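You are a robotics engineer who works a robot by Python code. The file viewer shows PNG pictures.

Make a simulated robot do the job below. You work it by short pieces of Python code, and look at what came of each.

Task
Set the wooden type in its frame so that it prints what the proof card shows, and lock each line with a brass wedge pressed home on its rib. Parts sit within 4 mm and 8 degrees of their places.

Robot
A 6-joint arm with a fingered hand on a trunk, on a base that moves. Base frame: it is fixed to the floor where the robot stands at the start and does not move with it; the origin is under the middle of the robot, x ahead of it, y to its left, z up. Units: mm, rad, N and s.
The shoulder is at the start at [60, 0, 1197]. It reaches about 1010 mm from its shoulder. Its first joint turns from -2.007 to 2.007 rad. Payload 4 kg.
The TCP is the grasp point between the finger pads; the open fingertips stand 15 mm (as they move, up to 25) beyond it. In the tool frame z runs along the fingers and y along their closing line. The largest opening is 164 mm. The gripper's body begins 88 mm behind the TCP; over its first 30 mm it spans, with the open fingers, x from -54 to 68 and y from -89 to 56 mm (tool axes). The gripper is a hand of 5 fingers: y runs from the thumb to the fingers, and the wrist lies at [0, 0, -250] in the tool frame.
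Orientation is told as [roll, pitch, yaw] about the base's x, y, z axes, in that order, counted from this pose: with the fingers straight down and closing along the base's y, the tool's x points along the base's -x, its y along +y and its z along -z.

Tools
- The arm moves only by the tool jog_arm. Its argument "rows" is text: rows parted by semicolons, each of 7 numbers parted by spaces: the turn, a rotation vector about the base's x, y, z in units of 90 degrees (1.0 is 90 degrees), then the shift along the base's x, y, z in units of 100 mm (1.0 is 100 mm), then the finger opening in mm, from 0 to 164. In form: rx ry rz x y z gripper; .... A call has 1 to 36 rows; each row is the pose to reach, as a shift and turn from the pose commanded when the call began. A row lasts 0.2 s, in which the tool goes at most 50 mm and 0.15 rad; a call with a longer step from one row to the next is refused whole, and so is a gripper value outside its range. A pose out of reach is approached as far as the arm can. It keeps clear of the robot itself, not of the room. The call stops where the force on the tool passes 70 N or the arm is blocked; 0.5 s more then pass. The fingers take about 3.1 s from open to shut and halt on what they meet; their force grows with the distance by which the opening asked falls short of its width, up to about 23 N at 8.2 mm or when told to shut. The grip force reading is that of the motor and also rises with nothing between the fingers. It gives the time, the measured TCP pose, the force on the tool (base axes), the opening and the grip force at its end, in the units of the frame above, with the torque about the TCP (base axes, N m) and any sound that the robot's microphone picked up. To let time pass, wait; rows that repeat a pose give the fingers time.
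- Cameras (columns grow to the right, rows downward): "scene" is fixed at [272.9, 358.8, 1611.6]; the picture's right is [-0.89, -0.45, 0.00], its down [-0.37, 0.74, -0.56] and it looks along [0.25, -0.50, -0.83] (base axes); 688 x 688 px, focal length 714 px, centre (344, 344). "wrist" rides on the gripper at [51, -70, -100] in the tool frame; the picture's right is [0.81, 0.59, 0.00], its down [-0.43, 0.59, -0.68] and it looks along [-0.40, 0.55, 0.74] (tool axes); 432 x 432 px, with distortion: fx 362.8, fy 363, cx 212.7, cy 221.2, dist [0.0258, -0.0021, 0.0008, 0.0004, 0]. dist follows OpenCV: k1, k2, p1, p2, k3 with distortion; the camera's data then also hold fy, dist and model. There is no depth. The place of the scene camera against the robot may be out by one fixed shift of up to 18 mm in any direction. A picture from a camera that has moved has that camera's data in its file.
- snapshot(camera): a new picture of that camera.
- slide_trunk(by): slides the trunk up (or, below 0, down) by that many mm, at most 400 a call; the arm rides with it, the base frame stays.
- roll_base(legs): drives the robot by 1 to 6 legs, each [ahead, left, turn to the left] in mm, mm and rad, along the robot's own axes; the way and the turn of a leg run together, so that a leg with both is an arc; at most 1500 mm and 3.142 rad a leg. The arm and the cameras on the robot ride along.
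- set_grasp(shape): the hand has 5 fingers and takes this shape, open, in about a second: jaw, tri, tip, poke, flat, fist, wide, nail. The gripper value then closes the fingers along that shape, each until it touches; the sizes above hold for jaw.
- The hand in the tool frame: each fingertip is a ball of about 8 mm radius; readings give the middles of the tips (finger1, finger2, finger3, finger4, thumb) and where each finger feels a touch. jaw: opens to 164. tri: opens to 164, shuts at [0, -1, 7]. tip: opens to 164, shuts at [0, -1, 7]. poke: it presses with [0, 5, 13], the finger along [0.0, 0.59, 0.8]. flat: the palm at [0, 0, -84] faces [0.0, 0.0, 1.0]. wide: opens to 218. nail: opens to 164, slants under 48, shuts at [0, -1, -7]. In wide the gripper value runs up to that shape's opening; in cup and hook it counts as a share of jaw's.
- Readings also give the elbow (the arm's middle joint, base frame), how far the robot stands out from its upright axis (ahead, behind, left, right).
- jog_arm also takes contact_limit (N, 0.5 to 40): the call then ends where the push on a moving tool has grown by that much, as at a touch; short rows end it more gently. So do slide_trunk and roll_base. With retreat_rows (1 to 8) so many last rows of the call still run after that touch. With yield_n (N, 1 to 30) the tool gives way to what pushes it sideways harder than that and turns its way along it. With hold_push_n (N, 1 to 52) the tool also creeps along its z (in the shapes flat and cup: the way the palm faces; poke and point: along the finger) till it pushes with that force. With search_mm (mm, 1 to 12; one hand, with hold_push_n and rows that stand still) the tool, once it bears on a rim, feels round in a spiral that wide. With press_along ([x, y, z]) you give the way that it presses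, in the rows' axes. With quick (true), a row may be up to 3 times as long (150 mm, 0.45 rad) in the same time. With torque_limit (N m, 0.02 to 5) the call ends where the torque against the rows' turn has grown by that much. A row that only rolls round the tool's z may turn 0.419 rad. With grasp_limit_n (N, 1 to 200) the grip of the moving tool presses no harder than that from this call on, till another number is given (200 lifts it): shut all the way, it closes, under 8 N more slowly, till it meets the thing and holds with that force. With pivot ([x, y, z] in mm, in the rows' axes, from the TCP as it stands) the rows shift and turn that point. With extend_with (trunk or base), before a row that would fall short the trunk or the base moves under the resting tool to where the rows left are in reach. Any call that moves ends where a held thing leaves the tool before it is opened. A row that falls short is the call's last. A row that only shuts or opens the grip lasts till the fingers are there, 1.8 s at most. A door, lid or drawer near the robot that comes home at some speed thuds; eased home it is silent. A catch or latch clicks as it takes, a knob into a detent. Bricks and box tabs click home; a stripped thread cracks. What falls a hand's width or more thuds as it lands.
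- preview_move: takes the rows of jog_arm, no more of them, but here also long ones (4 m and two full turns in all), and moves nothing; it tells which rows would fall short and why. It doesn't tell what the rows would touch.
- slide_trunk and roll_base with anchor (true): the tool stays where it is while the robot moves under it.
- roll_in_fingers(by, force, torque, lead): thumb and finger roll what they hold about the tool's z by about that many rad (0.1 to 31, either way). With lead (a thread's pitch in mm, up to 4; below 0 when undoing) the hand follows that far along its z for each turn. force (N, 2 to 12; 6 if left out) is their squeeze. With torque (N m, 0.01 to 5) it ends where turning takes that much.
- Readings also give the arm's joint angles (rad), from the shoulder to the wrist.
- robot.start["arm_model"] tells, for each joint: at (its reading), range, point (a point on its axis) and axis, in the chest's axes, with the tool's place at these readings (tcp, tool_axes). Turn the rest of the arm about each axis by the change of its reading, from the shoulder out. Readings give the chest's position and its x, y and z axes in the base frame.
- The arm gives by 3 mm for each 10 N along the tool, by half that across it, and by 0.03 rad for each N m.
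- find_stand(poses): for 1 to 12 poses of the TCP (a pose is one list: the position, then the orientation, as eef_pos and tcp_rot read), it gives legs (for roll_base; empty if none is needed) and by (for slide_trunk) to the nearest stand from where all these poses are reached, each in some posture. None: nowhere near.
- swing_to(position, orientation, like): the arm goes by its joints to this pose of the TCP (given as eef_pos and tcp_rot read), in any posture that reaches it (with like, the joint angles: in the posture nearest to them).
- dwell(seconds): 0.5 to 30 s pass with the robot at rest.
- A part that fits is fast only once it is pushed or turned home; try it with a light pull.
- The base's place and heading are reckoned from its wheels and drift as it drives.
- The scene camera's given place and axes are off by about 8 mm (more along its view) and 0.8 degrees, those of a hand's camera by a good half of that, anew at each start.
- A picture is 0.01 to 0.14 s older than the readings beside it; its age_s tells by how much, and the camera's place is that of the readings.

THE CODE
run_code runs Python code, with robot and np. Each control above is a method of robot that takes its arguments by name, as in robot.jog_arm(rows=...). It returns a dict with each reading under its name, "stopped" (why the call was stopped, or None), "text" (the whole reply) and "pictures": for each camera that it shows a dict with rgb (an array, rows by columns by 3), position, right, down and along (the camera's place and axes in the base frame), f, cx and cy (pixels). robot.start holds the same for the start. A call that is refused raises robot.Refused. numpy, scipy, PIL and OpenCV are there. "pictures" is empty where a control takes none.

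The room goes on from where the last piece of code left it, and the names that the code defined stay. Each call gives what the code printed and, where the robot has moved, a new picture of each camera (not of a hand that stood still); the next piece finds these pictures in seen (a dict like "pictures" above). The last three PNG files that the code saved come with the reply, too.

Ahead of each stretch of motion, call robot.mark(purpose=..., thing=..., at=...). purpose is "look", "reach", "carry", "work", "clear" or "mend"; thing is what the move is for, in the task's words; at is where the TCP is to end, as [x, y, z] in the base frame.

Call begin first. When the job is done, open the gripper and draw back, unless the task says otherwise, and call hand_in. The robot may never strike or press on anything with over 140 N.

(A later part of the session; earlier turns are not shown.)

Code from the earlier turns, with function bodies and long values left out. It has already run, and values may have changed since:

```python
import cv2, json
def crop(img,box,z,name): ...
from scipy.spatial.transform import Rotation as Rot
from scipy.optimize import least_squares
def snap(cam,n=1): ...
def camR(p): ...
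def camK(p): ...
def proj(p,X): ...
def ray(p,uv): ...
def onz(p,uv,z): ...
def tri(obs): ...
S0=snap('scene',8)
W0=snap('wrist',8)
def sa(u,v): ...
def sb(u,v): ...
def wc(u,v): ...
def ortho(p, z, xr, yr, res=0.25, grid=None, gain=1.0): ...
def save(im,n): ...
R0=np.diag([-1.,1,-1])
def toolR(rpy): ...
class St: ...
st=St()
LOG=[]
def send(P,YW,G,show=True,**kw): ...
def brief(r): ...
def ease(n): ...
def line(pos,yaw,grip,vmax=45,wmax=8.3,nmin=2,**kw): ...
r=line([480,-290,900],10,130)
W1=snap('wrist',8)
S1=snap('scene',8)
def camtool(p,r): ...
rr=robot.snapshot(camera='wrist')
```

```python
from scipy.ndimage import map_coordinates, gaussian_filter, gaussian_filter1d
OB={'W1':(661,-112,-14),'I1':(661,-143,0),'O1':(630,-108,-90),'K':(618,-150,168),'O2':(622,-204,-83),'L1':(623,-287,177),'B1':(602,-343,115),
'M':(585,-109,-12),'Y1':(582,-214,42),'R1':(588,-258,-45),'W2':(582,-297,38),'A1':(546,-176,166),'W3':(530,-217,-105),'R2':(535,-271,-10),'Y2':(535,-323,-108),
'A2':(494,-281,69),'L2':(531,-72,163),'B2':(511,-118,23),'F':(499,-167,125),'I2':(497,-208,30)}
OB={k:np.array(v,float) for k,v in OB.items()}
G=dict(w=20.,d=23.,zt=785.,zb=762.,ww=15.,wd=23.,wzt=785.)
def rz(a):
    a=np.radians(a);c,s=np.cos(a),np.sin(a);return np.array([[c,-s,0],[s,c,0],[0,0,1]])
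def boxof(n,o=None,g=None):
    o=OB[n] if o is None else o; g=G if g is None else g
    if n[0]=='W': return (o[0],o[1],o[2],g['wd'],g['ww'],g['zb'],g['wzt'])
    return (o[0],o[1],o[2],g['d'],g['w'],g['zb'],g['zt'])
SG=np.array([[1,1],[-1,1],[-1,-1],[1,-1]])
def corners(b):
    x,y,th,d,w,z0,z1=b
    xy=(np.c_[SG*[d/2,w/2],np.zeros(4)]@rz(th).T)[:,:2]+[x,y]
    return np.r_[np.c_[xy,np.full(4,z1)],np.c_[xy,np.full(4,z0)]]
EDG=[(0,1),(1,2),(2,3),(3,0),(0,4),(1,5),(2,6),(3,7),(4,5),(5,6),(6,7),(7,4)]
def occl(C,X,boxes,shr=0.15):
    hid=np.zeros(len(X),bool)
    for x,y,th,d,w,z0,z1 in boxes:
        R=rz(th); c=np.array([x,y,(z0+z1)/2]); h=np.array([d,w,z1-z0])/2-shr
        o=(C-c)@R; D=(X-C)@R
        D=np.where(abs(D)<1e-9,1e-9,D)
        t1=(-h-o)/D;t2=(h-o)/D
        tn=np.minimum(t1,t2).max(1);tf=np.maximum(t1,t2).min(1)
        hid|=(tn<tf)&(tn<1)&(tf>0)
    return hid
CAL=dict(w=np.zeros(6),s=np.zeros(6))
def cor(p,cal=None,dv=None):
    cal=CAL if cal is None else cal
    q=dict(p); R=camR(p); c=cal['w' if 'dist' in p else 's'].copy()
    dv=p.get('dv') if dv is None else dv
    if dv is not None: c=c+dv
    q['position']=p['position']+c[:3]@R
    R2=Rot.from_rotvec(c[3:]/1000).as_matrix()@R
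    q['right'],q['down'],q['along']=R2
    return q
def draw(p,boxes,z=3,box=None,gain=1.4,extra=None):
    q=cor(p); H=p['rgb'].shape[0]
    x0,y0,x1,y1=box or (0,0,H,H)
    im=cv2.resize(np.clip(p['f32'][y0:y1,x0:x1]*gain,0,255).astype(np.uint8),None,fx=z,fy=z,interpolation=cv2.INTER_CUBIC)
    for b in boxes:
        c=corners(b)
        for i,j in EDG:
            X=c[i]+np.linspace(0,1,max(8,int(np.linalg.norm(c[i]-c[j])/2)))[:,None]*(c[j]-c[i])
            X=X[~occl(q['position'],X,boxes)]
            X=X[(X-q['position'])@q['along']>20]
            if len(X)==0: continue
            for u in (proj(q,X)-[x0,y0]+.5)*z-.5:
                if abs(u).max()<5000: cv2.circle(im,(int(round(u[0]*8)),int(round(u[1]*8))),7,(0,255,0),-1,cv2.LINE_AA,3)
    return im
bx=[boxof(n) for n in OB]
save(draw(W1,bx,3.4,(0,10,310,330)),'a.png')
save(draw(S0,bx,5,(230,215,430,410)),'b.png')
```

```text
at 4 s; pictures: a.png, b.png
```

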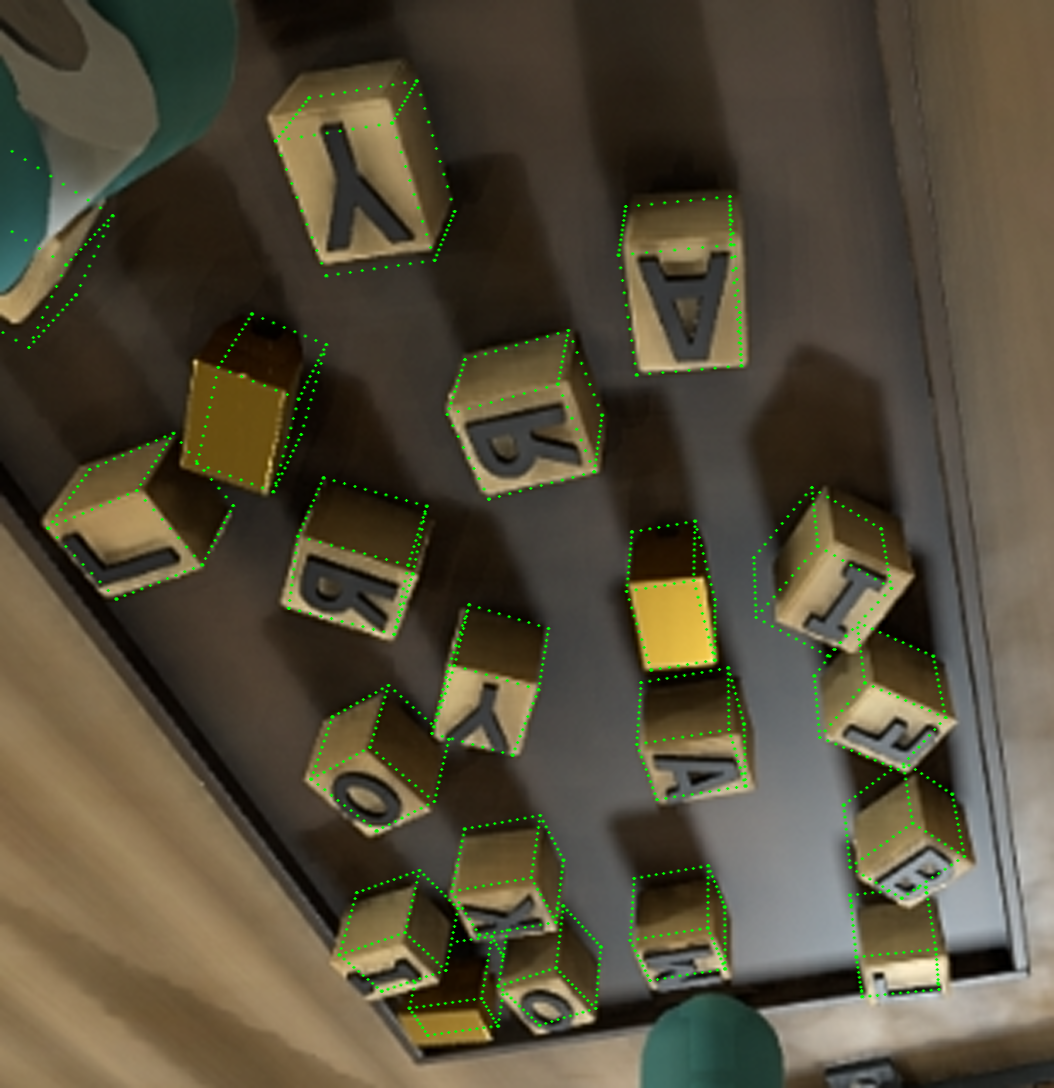

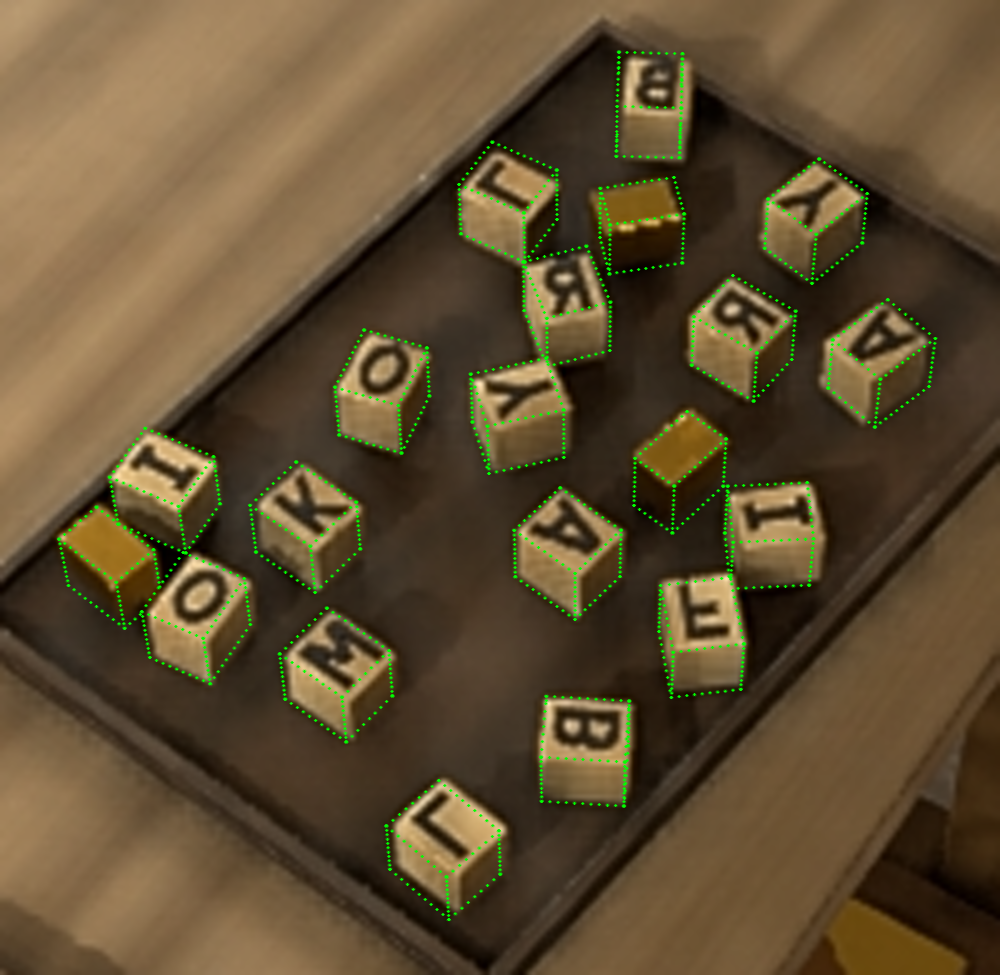

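```python
from scipy.sparse import lil_matrix
FR=dict(x=583.,y=119.5,th=-5.4,zt=777.,zb=767.,sw=24.5,pitch=43.5,L0=18.,U=79.5,V=99.)
NL=[6,7,4]
def fpt(u,v,z,f=None):
    f=FR if f is None else f
    return np.r_[(rz(f['th'])@[u,v,0])[:2]+[f['x'],f['y']],z]
def frameboxes(f=None):
    f=FR if f is None else f; B=[]
    def add(u0,u1,v0,v1):
        c=fpt((u0+u1)/2,(v0+v1)/2,0,f); B.append((c[0],c[1],f['th'],abs(u1-u0),abs(v1-v0),f['zb'],f['zt']))
    p,s=f['pitch'],f['sw']/2
    add(p+s,f['U'],-f['V'],f['V']); add(s,p-s,-f['V'],f['V']); add(-p+s,-s,-f['V'],f['V']); add(-f['U'],-p-s,-f['V'],f['V'])
    for k,n in enumerate(NL):
        u=(1-k)*p; L=(n*20+f['L0'])/2
        add(u-s,u+s,-f['V'],-L); add(u-s,u+s,L,f['V'])
    return B
def framesegs(f=None):
    f=FR if f is None else f; S=[]; p,s=f['pitch'],f['sw']/2; zt,zb=f['zt'],f['zb']
    for k,n in enumerate(NL):
        u=(1-k)*p; L=(n*20+f['L0'])/2
        for sg in(-1,1):
            for z in (zt,zb):
                for a,b in((-L+2,0),(0,L-16)): S.append((fpt(u+sg*s,a,z,f),fpt(u+sg*s,b,z,f)))
        S.append((fpt(u-s,-L,zt,f),fpt(u+s,-L,zt,f))); S.append((fpt(u-s,-L,zb,f),fpt(u+s,-L,zb,f))); S.append((fpt(u-s,L,zt,f),fpt(u+s,L,zt,f)))
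    for sg in(-1,1):
        for a,b in((-1,0),(0,1)):
            S.append((fpt(sg*f['U'],a*f['V'],zt,f),fpt(sg*f['U'],b*f['V'],zt,f)))
            S.append((fpt(a*f['U'],sg*f['V'],zt,f),fpt(b*f['U'],sg*f['V'],zt,f)))
    return np.array(S)
def boxsegs(b,top=False):
    c=corners(b); return np.array([(c[i],c[j]) for i,j in (EDG[:4] if top else EDG)])
def fmask(p):
    if 'mask' in p: return p['mask']
    im=gaussian_filter(p['f32'],(1,1,0))
    m=((im[...,1]>im[...,0]*1.25+3)&(im[...,1]>im[...,2]*0.9)).astype(np.uint8)
    m=cv2.morphologyEx(m,cv2.MORPH_OPEN,np.ones((3,3),np.uint8))
    m=cv2.morphologyEx(m,cv2.MORPH_CLOSE,np.ones((21,21),np.uint8))
    p['mask']=cv2.dilate(m,np.ones((7,7),np.uint8))>0
    return p['mask']
def measure(p,q,seg,boxes,rng,minstr=2.5):
    # returns list of (t, uv, normal, strength) for one 3D segment
    a,b=seg
    if min((a-q['position'])@q['along'],(b-q['position'])@q['along'])<30: return []
    H=p['rgb'].shape[0]
    t=np.linspace(.1,.9,16); X=a+t[:,None]*(b-a); uv=proj(q,X)
    if np.linalg.norm(uv[-1]-uv[0])<4: return []
    ok=(uv.min(1)>rng+2)&(uv.max(1)<H-rng-3)
    if ok.sum()<4: return []
    ok&=~occl(q['position'],X,boxes)
    iu=np.clip(np.round(uv).astype(int),0,H-1); ok&=~fmask(p)[iu[:,1],iu[:,0]]
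    if 'lg' not in p: p['lg']=np.sqrt(p['f32']+2)*10
    out=[]
    for idx in (np.arange(8),np.arange(8,16)):
        idx=idx[ok[idx]]
        if len(idx)<5: continue
        d=uv[idx[-1]]-uv[idx[0]]; d/=np.linalg.norm(d); n=np.array([-d[1],d[0]])
        o=np.arange(-rng-1.5,rng+1.51,.25)
        P=uv[idx][:,None,:]+o[None,:,None]*n
        pr=np.stack([map_coordinates(p['lg'][...,c],[P[...,1],P[...,0]],order=1,mode='nearest') for c in range(3)],-1)
        g=gaussian_filter1d(pr,2.2,axis=1,order=1)*4
        g=np.linalg.norm(np.median(g,0),axis=-1)/1.7
        sc=g*np.exp(-.5*(o/(rng*.8))**2)
        pk=[i for i in range(5,len(o)-5) if g[i]>=g[i-1] and g[i]>g[i+1]]
        if not pk: continue
        i=max(pk,key=lambda i:sc[i])
        if g[i]<minstr: continue
        oo=o[i]+.25*.5*(g[i-1]-g[i+1])/(g[i-1]-2*g[i]+g[i+1]-1e-9)
        tm=t[idx].mean()
        out.append((tm,proj(q,a+tm*(b-a))+oo*n,n,g[i]))
    return out
def bundle(views,rng,freeobj=True,freeG=True,freeFR=True,freecal=True,verbose=True,dvs=(0.5,1.5)):
    # views: pictures with 'objs': list of keys in OB seen in them
    obs=[]; fs=framesegs()
    for vi,p in enumerate(views):
        q=cor(p); boxes=[boxof(n) for n in p['objs']]+frameboxes()+p.get('occ',[])
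        for n in p['objs']:
            for k,sg in enumerate(boxsegs(boxof(n),n[0]=='W')):
                for m in measure(p,q,sg,boxes,rng): obs.append((vi,n,k)+m)
        if p.get('useframe',True):
            for k,sg in enumerate(fs):
                for m in measure(p,q,sg,boxes,rng): obs.append((vi,'FR',k)+m)
    names=sorted({o[1] for o in obs}-{'FR'}); gk=list(G); fk=list(FR)
    for p in views: p.setdefault('dv',np.zeros(6))
    x0=np.r_[CAL['w'],CAL['s'],[G[k] for k in gk],[FR[k] for k in fk],np.concatenate([OB[n] for n in names]+[[]]),np.concatenate([p['dv'] for p in views])]
    iG=12;iF=iG+len(gk);iO=iF+len(fk);iV=iO+3*len(names)
    free=np.ones(len(x0),bool); free[:12]=freecal; free[iG:iF]=freeG; free[iF:iO]=freeFR; free[iO:iV]=freeobj
    VI=np.array([o[0] for o in obs]); T=np.array([o[3] for o in obs]); UV=np.array([o[4] for o in obs]); N=np.array([o[5] for o in obs])
    Wt=np.minimum(1,np.array([o[6] for o in obs])/8)*np.array([0.6 if o[1]=='FR' else 1 for o in obs])
    SI=np.array([12*len(names)+o[2] if o[1]=='FR' else 12*names.index(o[1])+o[2] for o in obs])
    sv=np.concatenate([np.r_[[dvs[0]]*3,[dvs[1]]*3] if 'dist' in p else np.full(6,.01) for p in views])
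    def un(y):
        x=x0.copy(); x[free]=y
        return x,dict(w=x[:6],s=x[6:12]),dict(zip(gk,x[iG:iF])),dict(zip(fk,x[iF:iO]))
    def res(y,raw=False):
        x,cal,g,f=un(y)
        S=np.concatenate([boxsegs(boxof(n,x[iO+3*i:iO+3*i+3],g)) for i,n in enumerate(names)]+[framesegs(f)])[SI]
        X=S[:,0]+T[:,None]*(S[:,1]-S[:,0]); e=np.zeros(len(obs))
        for vi,p in enumerate(views):
            m=VI==vi
            if m.any(): e[m]=((proj(cor(p,cal,x[iV+6*vi:iV+6*vi+6]),X[m])-UV[m])*N[m]).sum(1)
        if raw: return e
        e=e*Wt/0.4; e=np.sign(e)*np.sqrt(2*np.log1p(e*e/2))
        return np.r_[e,x[:3]/3,x[3:6]/6,x[6:9]/12,x[9:12]/10,x[iV:]/sv,(x[iG:iV]-x0[iG:iV])/10]
    sol=least_squares(res,x0[free],max_nfev=12,x_scale=1.0)
    x,cal,g,f=un(sol.x); CAL.update(cal);G.update(g);FR.update(f)
    for i,n in enumerate(names): OB[n]=x[iO+3*i:iO+3*i+3].copy()
    for vi,p in enumerate(views): p['dv']=x[iV+6*vi:iV+6*vi+6].copy()
    e=res(sol.x,True)
    if verbose: print('n',len(obs),'med',[round(float(np.median(abs(e[VI==v]))),2) if (VI==v).any() else None for v in range(len(views))])
def report():
    print('CAL',CAL); print({k:round(v,2) for k,v in G.items()}); print({k:round(v,2) for k,v in FR.items()})
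for p in (S0,W0,W1): p['objs']=list(OB)
OB['Y2'][:2]=[535.5,-325]; OB['W2'][:2]=[583.5,-298]; OB['I2'][:2]=[495,-208]; OB['B1'][:2]=[602,-346]
import time; t0=time.time()
VIEWS=[S0,W0,W1]
for rg in (4,3,2,2): bundle(VIEWS,rg)
print(time.time()-t0); report()
for n in OB: print(n,OB[n])
bx=[boxof(n) for n in OB]+frameboxes()
save(draw(W1,bx,3,(0,10,360,420)),'a.png')
save(draw(S0,bx,3.5,(100,215,430,600)),'b.png')
```

```text
n 1142 med [0.24, 0.33, 0.31]
n 1137 med [0.21, 0.28, 0.2]
n 1126 med [0.2, 0.22, 0.2]
n 1106 med [0.21, 0.22, 0.19]
25.49842095375061
CAL {'w': array([ 0.9 ,  0.95,  1.93,  2.16, -4.71, -1.42]), 's': array([-2.05, -4.04, -8.09, -1.24, -7.8 , -7.35])}
{'w': np.float64(19.83), 'd': np.float64(23.91), 'zt': np.float64(793.37), 'zb': np.float64(772.64), 'ww': np.float64(16.46), 'wd': np.float64(24.45), 'wzt': np.float64(793.15)}
{'x': np.float64(582.76), 'y': np.float64(114.52), 'th': np.float64(-6.14), 'zt': np.float64(778.26), 'zb': np.float64(779.01), 'sw': np.float64(26.64), 'pitch': np.float64(44.63), 'L0': np.float64(19.48), 'U': np.float64(80.26), 'V': np.float64(101.31)}
W1 [ 656.24 -116.24  -18.4 ]
I1 [ 654.89 -146.57   -3.53]
O1 [ 623.22 -112.03  -92.68]
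K [ 610.88 -153.83  165.72]
O2 [ 615.16 -207.17  -86.12]
L1 [ 614.23 -288.05  172.44]
B1 [ 592.39 -345.95  115.1 ]
M [ 578.49 -112.23  -12.79]
Y1 [ 574.87 -217.7    47.73]
R1 [ 580.98 -259.07  -51.65]
W2 [ 577.03 -298.68   41.38]
A1 [ 539.58 -179.19  164.22]
W3 [ 524.57 -220.68 -110.15]
R2 [ 529.17 -272.81  -12.79]
Y2 [ 528.87 -324.8  -107.78]
A2 [ 489.27 -282.49   67.63]
L2 [525.03 -76.48 164.15]
B2 [ 505.72 -120.63   22.45]
F [ 493.9  -171.05  123.85]
I2 [ 489.24 -210.85   35.62]
at 4 s; pictures: a.png, b.png
```

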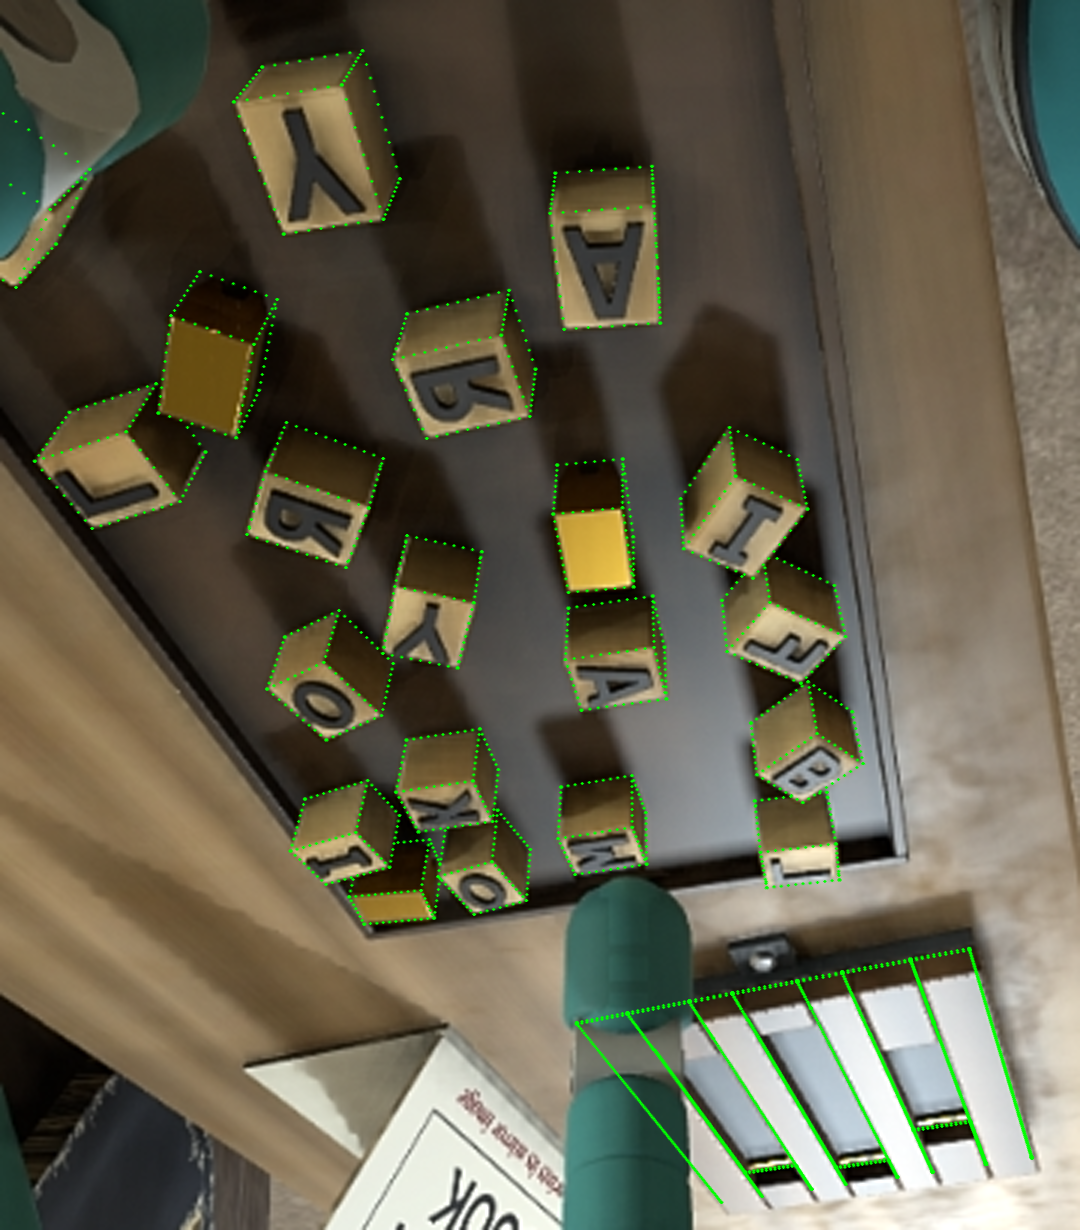

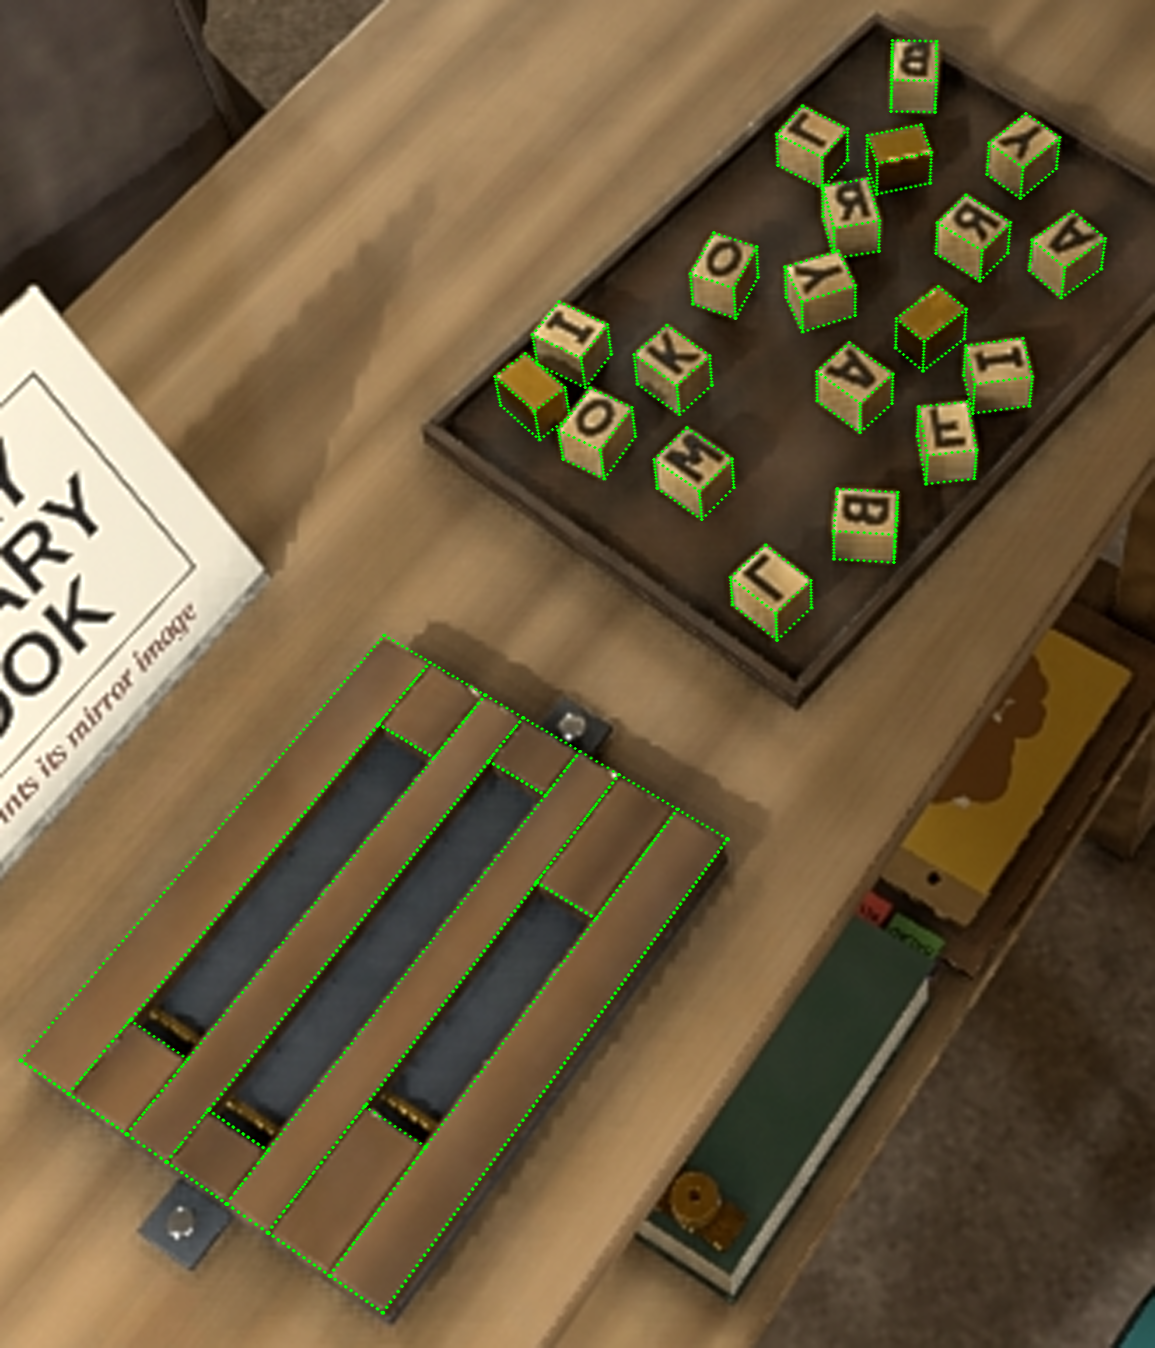

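```python
FR.update(x=579.0,y=117.5,th=-6.1,zt=788.,zb=779.,sw=25.5,pitch=44,L0=18,U=79.3,V=100)
for rg in (2,1.5,1.5): bundle(VIEWS,rg)
report()
bx=[boxof(n) for n in OB]+frameboxes()
save(draw(W1,bx,7,(210,310,360,420)),'a.png')
save(draw(S0,bx,4.5,(100,385,320,600)),'b.png')
# each piece turned upright
def upright(p,n,z=None,half=18,res=0.2,o=None):
    o=OB[n] if o is None else o; q=cor(p); z=G['zt']+1 if z is None else z
    a=np.arange(half,-half,-res); V,U=np.meshgrid(a,a)
    X=np.stack([U,V,0*U],-1)@rz(o[2]).T+[o[0],o[1],z]
    uv=proj(q,X).astype(np.float32)
    im=np.clip(cv2.remap(p['f32'],uv[...,0],uv[...,1],cv2.INTER_CUBIC)*1.4,0,255).astype(np.uint8)
    cv2.putText(im,n,(2,16),0,0.6,(0,255,255),2); return im
ns=list(OB)
rows=[np.hstack([upright(p,n,res=.25) for n in ns[i:i+10]]) for i in (0,10) for p in (S0,W1)]
save(np.vstack(rows),'c.png')
```

```text
n 1124 med [0.18, 0.2, 0.18]
n 1127 med [0.19, 0.18, 0.17]
n 1126 med [0.19, 0.17, 0.17]
CAL {'w': array([ 1.13,  0.26,  0.96,  2.6 , -4.78, -0.66]), 's': array([-1.34, -3.53, -8.08, -2.23, -8.17, -5.36])}
{'w': np.float64(19.87), 'd': np.float64(23.94), 'zt': np.float64(793.76), 'zb': np.float64(773.1), 'ww': np.float64(16.45), 'wd': np.float64(24.36), 'wzt': np.float64(793.57)}
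{'x': np.float64(578.86), 'y': np.float64(116.16), 'th': np.float64(-6.07), 'zt': np.float64(786.07), 'zb': np.float64(776.83), 'sw': np.float64(26.06), 'pitch': np.float64(44.0), 'L0': np.float64(18.68), 'U': np.float64(79.2), 'V': np.float64(99.85)}
at 4 s; pictures: a.png, b.png, c.png
```

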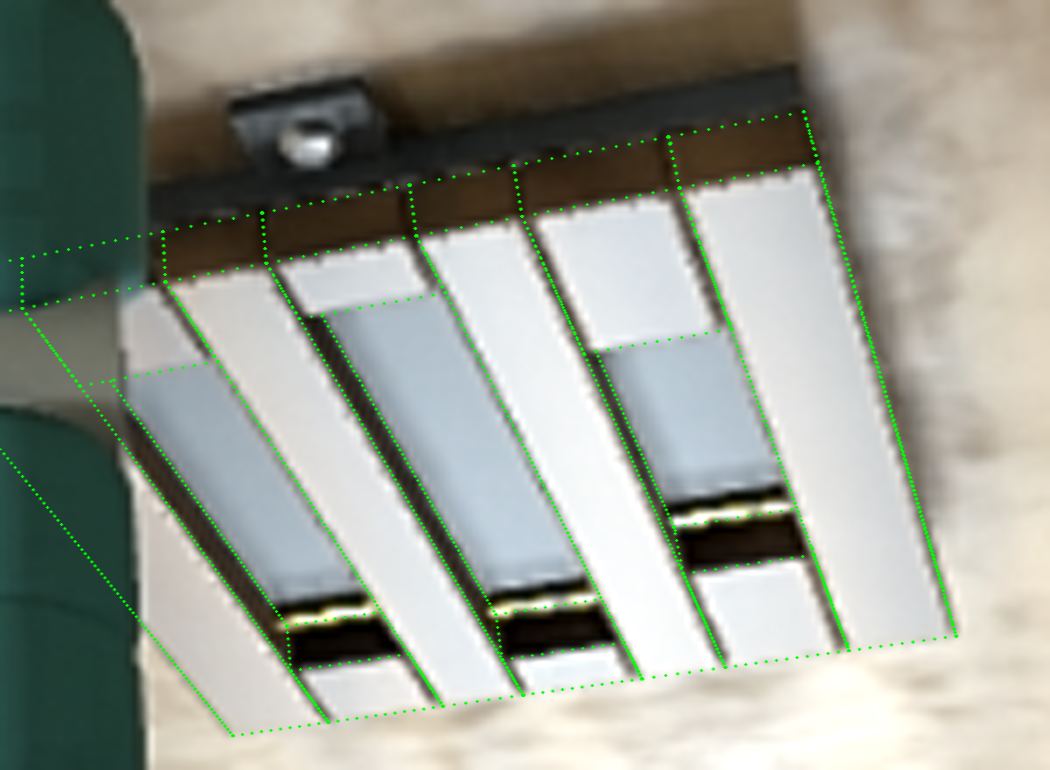

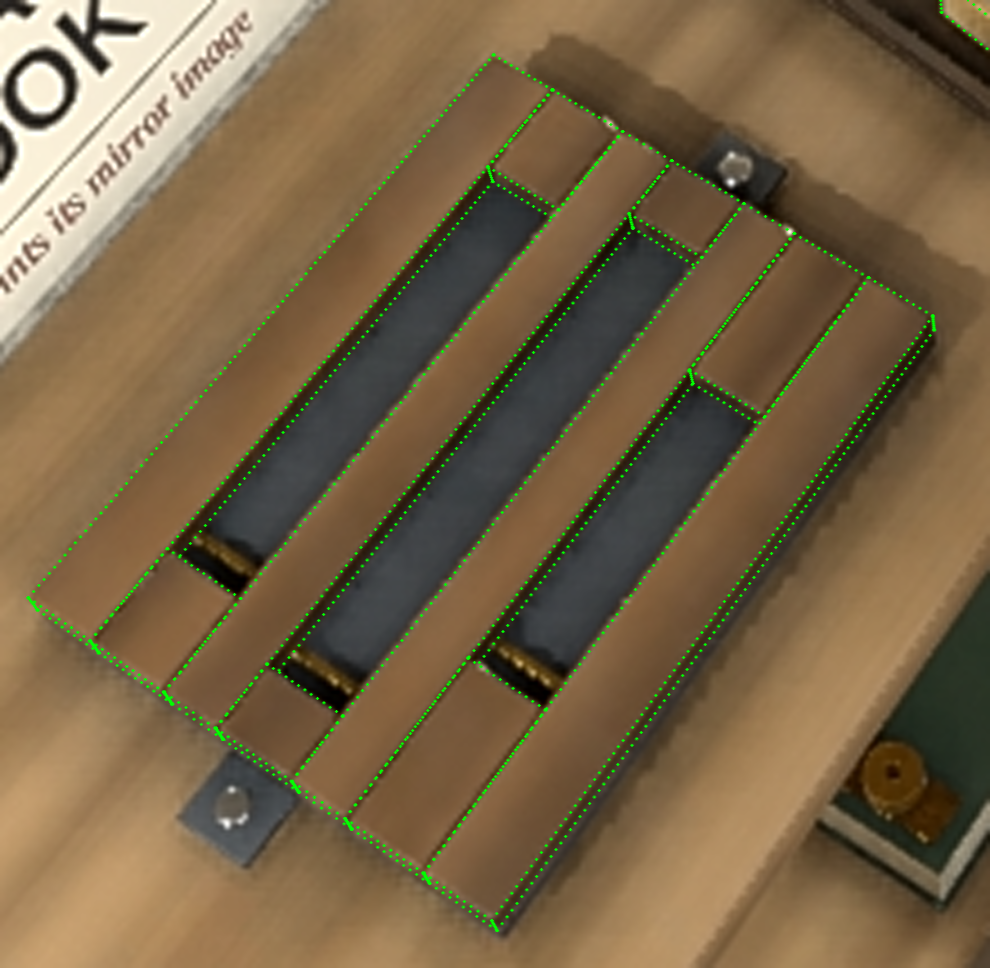

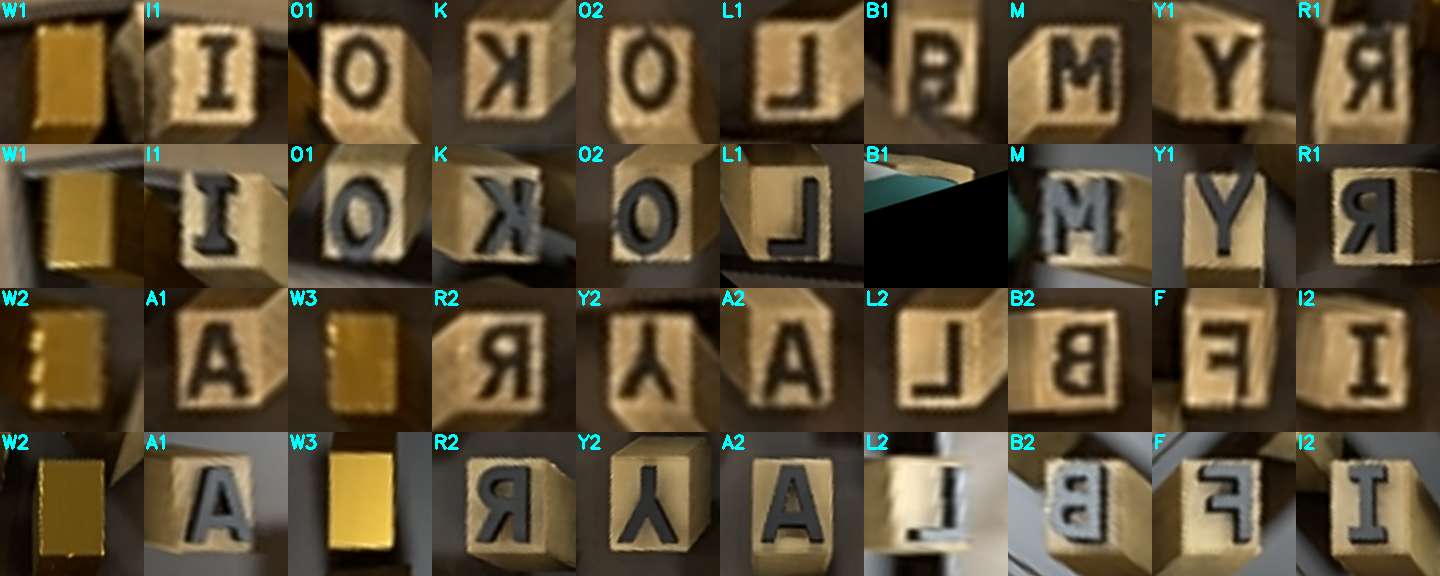

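```python
OB['Y2'][2]+=180
for n in OB: print(n,OB[n],end='; ')
q=cor(S0)
print('\ncard',onz(q,[[175.5,379.5],[68,499.5]],770), tri([(q,[109.5,296.5])]+[(cor(W0),wc(560,1040))])[0] if 0 else '')
print('card foot in W1',onz(cor(W1),[[385/2.6,915/2.6],[213/2.6,948/2.6]],770))
print('card top', [onz(q,[[109.5,296.5]],z)[0] for z in (860,880,900)])
def rectdist(P,b):
    x,y,th,d,w=b[:5]; l=(np.c_[P-[x,y],np.zeros(len(P))]@rz(th))[:,:2]
    return np.linalg.norm(np.maximum(abs(l)-[d/2,w/2],0),axis=1)
def tipsxy(n,yaw,opening=36):
    r=opening/2+8; Rt=rz(yaw)@R0
    loc=np.array([[.588*r,.809*r+1.8,0],[-.588*r,.809*r+1.8,0],[0,-r+1.8,0]])
    return (loc@Rt.T)[:,:2]+OB[n][:2]
def clear(n,yaw,others,opening=36):
    P=tipsxy(n,yaw,opening)
    return sorted([(round(float(rectdist(P,boxof(m)).min()-8),1),m) for m in others if m!=n])
for n in OB:
    j1=-np.degrees(np.arctan2(OB[n][1],OB[n][0]-61)); lo,hi=-262-j1,82-j1
    out=[]
    for fl in (-90,90):
        y=OB[n][2]+fl; ys=[round(y+k) for k in(-720,-360,0,360) if lo+2<y+k<hi-2]
        out.append((ys,[c for c in clear(n,y,OB) if c[0]<4]))
    print(n,'normal',out[0],'flip',out[1])
im=np.clip(W1['f32']*4,0,255).astype(np.uint8); im0=np.clip(W0['f32']*4,0,255).astype(np.uint8)
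a=cv2.resize(im[95:165,40:110],None,fx=7,fy=7,interpolation=cv2.INTER_CUBIC);b=cv2.resize(im[150:220,160:230],None,fx=7,fy=7,interpolation=cv2.INTER_CUBIC)
c=cv2.resize(im0[215:250,105:140],None,fx=14,fy=14,interpolation=cv2.INTER_CUBIC)
save(np.hstack([a,b,c]),'a.png')
```

```text
W1 [ 655.2  -116.71  -18.88]; I1 [ 654.15 -147.15   -3.23]; O1 [ 622.41 -112.66  -92.47]; K [ 610.13 -154.5   165.92]; O2 [ 614.48 -207.83  -86.  ]; L1 [ 613.62 -288.69  172.57]; B1 [ 591.81 -346.69  115.22]; M [ 577.67 -113.    -12.42]; Y1 [ 574.15 -218.44   47.97]; R1 [ 580.33 -259.8   -51.42]; W2 [ 576.43 -299.42   41.39]; A1 [ 538.79 -179.96  164.58]; W3 [ 523.87 -221.52 -110.02]; R2 [ 528.52 -273.64  -12.73]; Y2 [ 528.3  -325.61   72.31]; A2 [ 488.65 -283.37   67.6 ]; L2 [524.15 -77.23 164.24]; B2 [ 504.91 -121.56   22.37]; F [ 493.13 -171.93  123.9 ]; I2 [ 488.5  -211.73   35.75]; 
card [[711.03  -0.75 770.  ]
 [732.3  206.38 770.  ]] 
card foot in W1 [[710.99  -2.98 770.  ]
 [808.3  -14.66 770.  ]]
card top [array([817.78, -32.2 , 860.  ]), array([803.46, -21.86, 880.  ]), array([789.14, -11.52, 900.  ])]
W1 normal ([-109], [(-8.0, 'O1'), (-2.8, 'I1')]) flip ([], [(-8.0, 'O1')])
I1 normal ([-93], [(-1.8, 'K')]) flip ([-273], [(-2.4, 'O1'), (1.4, 'K')])
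O1 normal ([-182], [(-1.9, 'I1'), (0.2, 'K')]) flip ([-2], [(1.9, 'K')])
K normal ([], [(1.0, 'I1'), (1.9, 'M')]) flip ([-104], [(-1.7, 'I1')])
O2 normal ([-176], []) flip ([4], [])
L1 normal ([-277], [(-6.8, 'W2'), (-3.7, 'R1')]) flip ([-97], [(-1.1, 'W2')])
B1 normal ([25], []) flip ([-155], [])
M normal ([-102], [(1.6, 'O1'), (2.1, 'K')]) flip ([], [(2.9, 'O1')])
Y1 normal ([-42], [(-4.0, 'O2')]) flip ([-222], [(-2.6, 'R1')])
R1 normal ([-141], [(-7.4, 'W2'), (1.6, 'L1'), (2.7, 'Y1')]) flip ([39], [(-5.7, 'Y1'), (-0.6, 'L1')])
W2 normal ([-49], [(-8.0, 'L1'), (-7.8, 'R1')]) flip ([-229], [(-0.4, 'L1')])
A1 normal ([], []) flip ([-105], [(-0.1, 'F')])
W3 normal ([-200], [(2.0, 'A1')]) flip ([-20], [(3.2, 'A1')])
R2 normal ([-103], [(0.2, 'A2')]) flip ([-283], [(-4.7, 'A2')])
Y2 normal ([-18], []) flip ([-198], [])
A2 normal ([-22], [(-2.1, 'R2')]) flip ([-202], [])
L2 normal ([], []) flip ([-106], [])
B2 normal ([-68], [(3.8, 'L2')]) flip ([-248], [])
F normal ([34], [(2.2, 'B2')]) flip ([-146], [(-8.0, 'I2'), (-1.1, 'A1')])
I2 normal ([-54], [(-5.5, 'F'), (-5.1, 'W3')]) flip ([-234], [])
at 4 s; pictures: a.png
```

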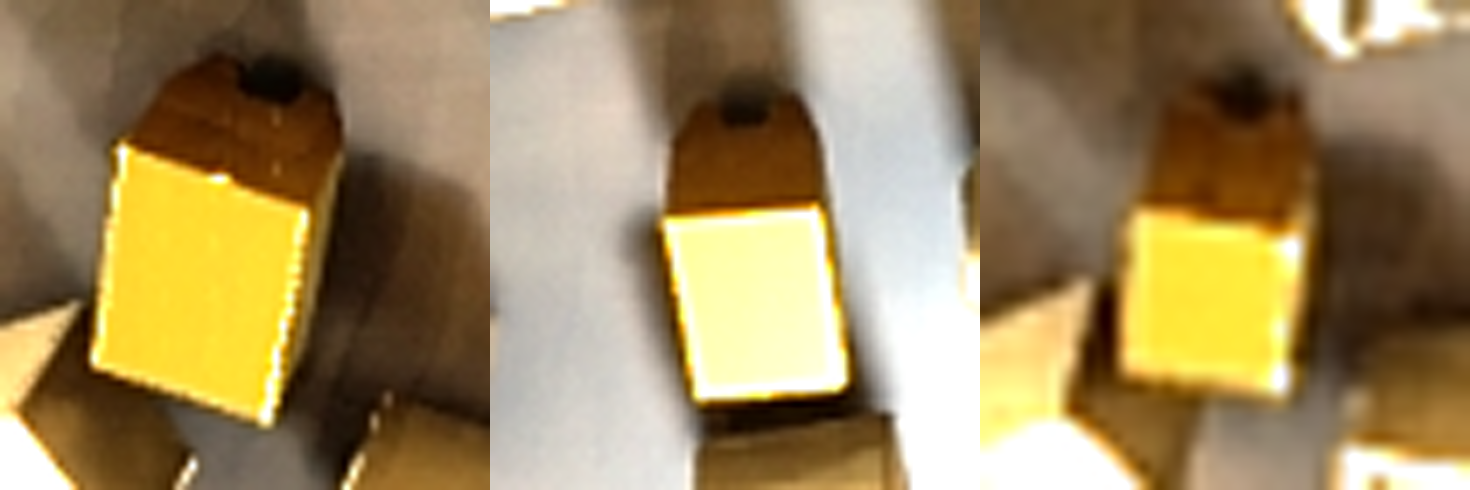

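```python
import itertools, functools
def tipsloc(op):
    r=op/2+8; return np.array([[.588*r,.809*r,0],[-.588*r,.809*r,0],[0,-r,0]])
CAND=np.array([(dx,dy,da,op) for dx in np.arange(-3,3.1,1) for dy in np.arange(-4,4.1,1) for da in (-8,-4,0,4,8) for op in (31,32,33,34,35,36,38)])
def candtips(n,yaw):
    out=[]
    for dx,dy,da,op in CAND:
        out.append(((tipsloc(op)@(rz(yaw+da)@R0).T)+(rz(yaw)@R0)@[dx,1.8+dy,0])[:,:2]+OB[n][:2])
    return np.array(out)
def mktables(names):
    T={}
    for n in names:
        for fl in (0,1):
            P=candtips(n,OB[n][2]+(-90,90)[fl]).reshape(-1,2)
            T[n,fl]={m:(rectdist(P,boxof(m))-8).reshape(-1,3).min(1) for m in names if np.hypot(*(OB[m][:2]-OB[n][:2]))<62}
    return T
TB=mktables(list(OB))
@functools.lru_cache(None)
def bestc(n,fl,present):
    c=np.min([v for m,v in TB[n,fl].items() if m in present or m==n],0)
    sc=np.minimum(c,3.5)-0.04*abs(CAND[:,0])-0.04*abs(CAND[:,1])-0.02*abs(CAND[:,2])
    i=sc.argmax(); return c[i],tuple(CAND[i])
def yawopts(n,fl):
    j1=-np.degrees(np.arctan2(OB[n][1],OB[n][0]-61)); lo,hi=-262-j1,82-j1
    y=OB[n][2]+(-90,90)[fl]; return [y+k for k in(-720,-360,0,360) if lo+2<y+k<hi-2]
LINES=['FAMILY','LIBRARY','BOOK']
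def search(start,beam=3000):
    B=[start]
    for step in range(len(start[2])):
        N={}
        for cost,cnt,rem,yaw,last,seq in B:
            for k in range(3):
                if cnt[k]>len(LINES[k]): continue
                ch=LINES[k][cnt[k]] if cnt[k]<len(LINES[k]) else 'W'
                if ch=='W' and any(m[0]!='W' for m in rem): continue
                for n in rem:
                    if n[0]!=ch: continue
                    for fl in(0,1):
                        c,_=bestc(n,fl,frozenset(m for m in rem if m in TB[n,fl]))
                        if c<0.5: continue
                        for y in yawopts(n,fl):
                            for yp in ([-96,84] if ch in 'IOW' else [(-96,84)[fl]]):
                                both=(k==1 and ch!='W')*0.5*((cnt[0]>cnt[1])+(cnt[2]>max(0,cnt[1]-2)))
                                cc=cost+(max(abs(y-yaw),50)+max(abs(yp-y),50))/100+max(0,3-c)**2*0.8+(k!=last)*0.5+both*0.3
                                c2=list(cnt);c2[k]+=1; key=(tuple(c2),rem-{n},yp,k)
                                if key not in N or N[key][0]>cc: N[key]=(cc,tuple(c2),rem-{n},yp,k,seq+[(n,k,cnt[k],fl,round(y),yp,round(c,1))])
        B=sorted(N.values(),key=lambda a:a[0])[:beam]
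    return B[0]
b=search((0,(0,0,0),frozenset(OB),10,-1,[]))
print(b[0])
for s_ in b[5]: print(s_)
```

```text
37.66678509450635
('B1', 2, 0, 0, 25, -96, np.float64(3.6))
('O2', 2, 1, 0, -176, -96, np.float64(3.6))
('L1', 1, 0, 1, -97, 84, np.float64(3.2))
('F', 0, 0, 0, 34, -96, np.float64(3.7))
('A2', 0, 1, 0, -22, -96, np.float64(3.5))
('M', 0, 2, 0, -102, -96, np.float64(3.5))
('I1', 0, 3, 0, -93, -96, np.float64(3.0))
('L2', 0, 4, 1, -106, 84, np.float64(3.6))
('Y1', 0, 5, 0, -42, -96, np.float64(3.6))
('I2', 1, 1, 0, -54, -96, np.float64(1.6))
('B2', 1, 2, 0, -68, -96, np.float64(3.6))
('R2', 1, 3, 0, -103, -96, np.float64(3.6))
('A1', 1, 4, 1, -105, 84, np.float64(3.6))
('R1', 1, 5, 1, 39, 84, np.float64(3.6))
('Y2', 1, 6, 0, -18, -96, np.float64(3.6))
('O1', 2, 2, 0, -182, -96, np.float64(3.1))
('K', 2, 3, 1, -104, 84, np.float64(3.6))
('W3', 2, 4, 1, -20, -96, np.float64(3.5))
('W2', 1, 7, 0, -49, -96, np.float64(3.5))
('W1', 0, 6, 0, -109, -96, np.float64(3.5))
at 4 s; pictures: none, as the robot has not moved
```

```python
def search2(order,beam=2000,rem=None,yaw=10):
    B=[(0,frozenset(rem or OB),yaw,[])]
    for k,i in order:
        ch=(LINES[k]+'W')[i]; N={}
        for cost,rem,yaw,seq in B:
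            for n in rem:
                if n[0]!=ch: continue
                for fl in(0,1):
                    c,cd=bestc(n,fl,frozenset(m for m in rem if m in TB[n,fl]))
                    for y in yawopts(n,fl):
                        for yp in ([-96,84] if ch in 'IOW' else [(-96,84)[fl]]):
                            cc=cost+(max(abs(y-yaw),50)+max(abs(yp-y),50))/100+max(0,3-c)**2*0.8
                            key=(rem-{n},yp)
                            if key not in N or N[key][0]>cc: N[key]=(cc,rem-{n},yp,seq+[(n,k,i,fl,round(y),yp,round(float(c),1),tuple(map(float,cd)))])
        B=sorted(N.values(),key=lambda a:a[0])[:beam]
    return B[0]
RES={}
for perm in itertools.permutations(range(3)):
    order=[(k,i) for k in perm for i in range(len(LINES[k]))]+[(k,len(LINES[k])) for k in range(3)]
    b=search2(order); RES[perm]=b
    print(perm,round(b[0],1),[(s_[0],s_[4],s_[5],s_[6]) for s_ in b[3]])
```

```text
(0, 1, 2) 36.0 [('F', 34, -96, 3.7), ('A2', -22, -96, 3.5), ('M', -102, -96, 3.5), ('I1', -93, -96, 3.0), ('L1', -97, 84, 3.2), ('Y1', -42, -96, 1.6), ('L2', -106, 84, 3.6), ('I2', -54, -96, 1.6), ('B2', -68, -96, 3.6), ('R2', -103, -96, 3.6), ('A1', -105, 84, 3.6), ('R1', 39, 84, 3.6), ('Y2', -18, -96, 3.6), ('B1', 25, -96, 3.6), ('O2', -176, -96, 3.6), ('O1', -182, -96, 3.1), ('K', -104, 84, 3.6), ('W3', -20, -96, 3.5), ('W2', -49, -96, 3.5), ('W1', -109, -96, 3.5)]
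(0, 2, 1) 37.1 [('F', 34, -96, 3.7), ('A2', -22, -96, 3.5), ('M', -102, -96, 3.5), ('I1', -93, -96, 3.0), ('L2', -106, 84, 3.6), ('Y1', -42, -96, 1.6), ('B1', 25, -96, 3.6), ('O2', -176, -96, 3.6), ('O1', -182, -96, 3.1), ('K', -104, 84, 3.6), ('L1', -97, 84, 3.2), ('I2', -54, -96, 1.6), ('B2', -68, -96, 3.6), ('R2', -103, -96, 3.6), ('A1', -105, 84, 3.6), ('R1', 39, 84, 3.6), ('Y2', -18, -96, 3.6), ('W2', -49, -96, 3.5), ('W1', -109, -96, 3.5), ('W3', -20, -96, 3.5)]
(1, 0, 2) 41.0 [('L1', -97, 84, 3.2), ('I1', -93, -96, 3.0), ('B2', -68, -96, 3.6), ('R2', -103, -96, 3.8), ('A1', -105, 84, 3.5), ('R1', 39, 84, 1.0), ('Y1', -42, -96, 1.6), ('F', 34, -96, 3.6), ('A2', -22, -96, 3.6), ('M', -102, -96, 3.5), ('I2', -54, -96, 1.6), ('L2', -106, 84, 3.6), ('Y2', -18, -96, 3.6), ('B1', 25, -96, 3.6), ('O2', -176, -96, 3.6), ('O1', -182, -96, 3.1), ('K', -104, 84, 3.6), ('W3', -20, -96, 3.5), ('W2', -49, -96, 3.5), ('W1', -109, -96, 3.5)]
(1, 2, 0) 38.3 [('L1', -97, 84, 3.2), ('I1', -93, -96, 3.0), ('B1', 25, -96, 3.6), ('R2', -103, -96, 3.8), ('A1', -105, 84, 3.5), ('R1', 39, 84, 1.0), ('Y2', -18, -96, 3.6), ('B2', -68, -96, 3.6), ('O2', -176, -96, 3.6), ('O1', -182, -96, 3.1), ('K', -104, 84, 3.6), ('F', 34, -96, 3.6), ('A2', -22, -96, 3.6), ('M', -102, -96, 3.6), ('I2', -54, -96, 1.6), ('L2', -106, 84, 3.6), ('Y1', -42, -96, 3.6), ('W2', -49, -96, 3.5), ('W1', -109, -96, 3.5), ('W3', -20, -96, 3.5)]
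(2, 0, 1) 33.9 [('B1', 25, -96, 3.6), ('O1', -182, -96, 3.1), ('O2', -176, -96, 3.6), ('K', -104, 84, 2.2), ('F', 34, -96, 3.7), ('A2', -22, -96, 3.5), ('M', -102, -96, 3.6), ('I1', -93, -96, 3.6), ('L1', -97, 84, 3.2), ('Y1', -42, -96, 3.6), ('L2', -106, 84, 3.6), ('I2', -54, -96, 1.6), ('B2', -68, -96, 3.6), ('R2', -103, -96, 3.6), ('A1', -105, 84, 3.6), ('R1', 39, 84, 3.6), ('Y2', -18, -96, 3.6), ('W2', -49, -96, 3.5), ('W1', -109, -96, 3.5), ('W3', -20, -96, 3.5)]
(2, 1, 0) 39.6 [('B1', 25, -96, 3.6), ('O1', -182, -96, 3.1), ('O2', -176, -96, 3.6), ('K', -104, 84, 2.2), ('L1', -97, 84, 3.2), ('I1', -93, -96, 3.6), ('B2', -68, -96, 3.6), ('R2', -103, -96, 3.8), ('A1', -105, 84, 3.5), ('R1', 39, 84, 1.0), ('Y1', -42, -96, 3.6), ('F', 34, -96, 3.6), ('A2', -22, -96, 3.6), ('M', -102, -96, 3.6), ('I2', -54, -96, 1.6), ('L2', -106, 84, 3.6), ('Y2', -18, -96, 3.6), ('W2', -49, -96, 3.5), ('W1', -109, -96, 3.5), ('W3', -20, -96, 3.5)]
at 4 s; pictures: none, as the robot has not moved
```

```python
PLAN=RES[(0,1,2)][3]
def grasp_pose(n,yaw,off=(0,0)):
    # TCP xy that puts piece n in the grip (its middle at tool y=-1.8)
    return OB[n][:2]+((rz(yaw)@R0)@[off[0],1.8+off[1],0])[:2]
yaw=OB['F'][2]-90; xy=grasp_pose('F',yaw)
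robot.mark(purpose="reach",thing="wooden type F",at=[xy[0],xy[1],G['zt']+2.5])
r=line([xy[0],xy[1],G['zt']+32],yaw,38,nmin=10)
def wsnap(n=4):
    p=snap('wrist',n); p['r']=st.last; p['cmd']=(st.pos.copy(),st.yaw,st.grip); return p
W2=wsnap(6); W2['objs']=list(OB); S2=snap('scene',6)
print(st.pos,st.yaw,camtool(W2,r)[0])
save(draw(W2,[boxof(n) for n in OB]+frameboxes(),2.5),'a.png')
crop(S2['rgb'],(280,200,480,380),5,'c.png')
```

```text
t 6.2 pos [491.5, -169.7, 828.8] rot [0.0, 0.17, 33.92] F [0.4, 0.0, 0.2] w 42.0 gf 0.1 stop None
    fingertips: [[111.0, -35.8, -9.5], [17.2, 22.8, 6.2], [-17.5, 23.3, 5.9], [-111.2, -36.2, -8.8], [0.4, -27.8, 5.7]] | joints allow a turn about the tool's z of: [5.585, -0.349]
[ 492.12 -170.44  825.76] 33.89843693007691 [ 52.06 -70.88 -98.74]
at 6 s; pictures: scene, wrist, a.png, c.png
```

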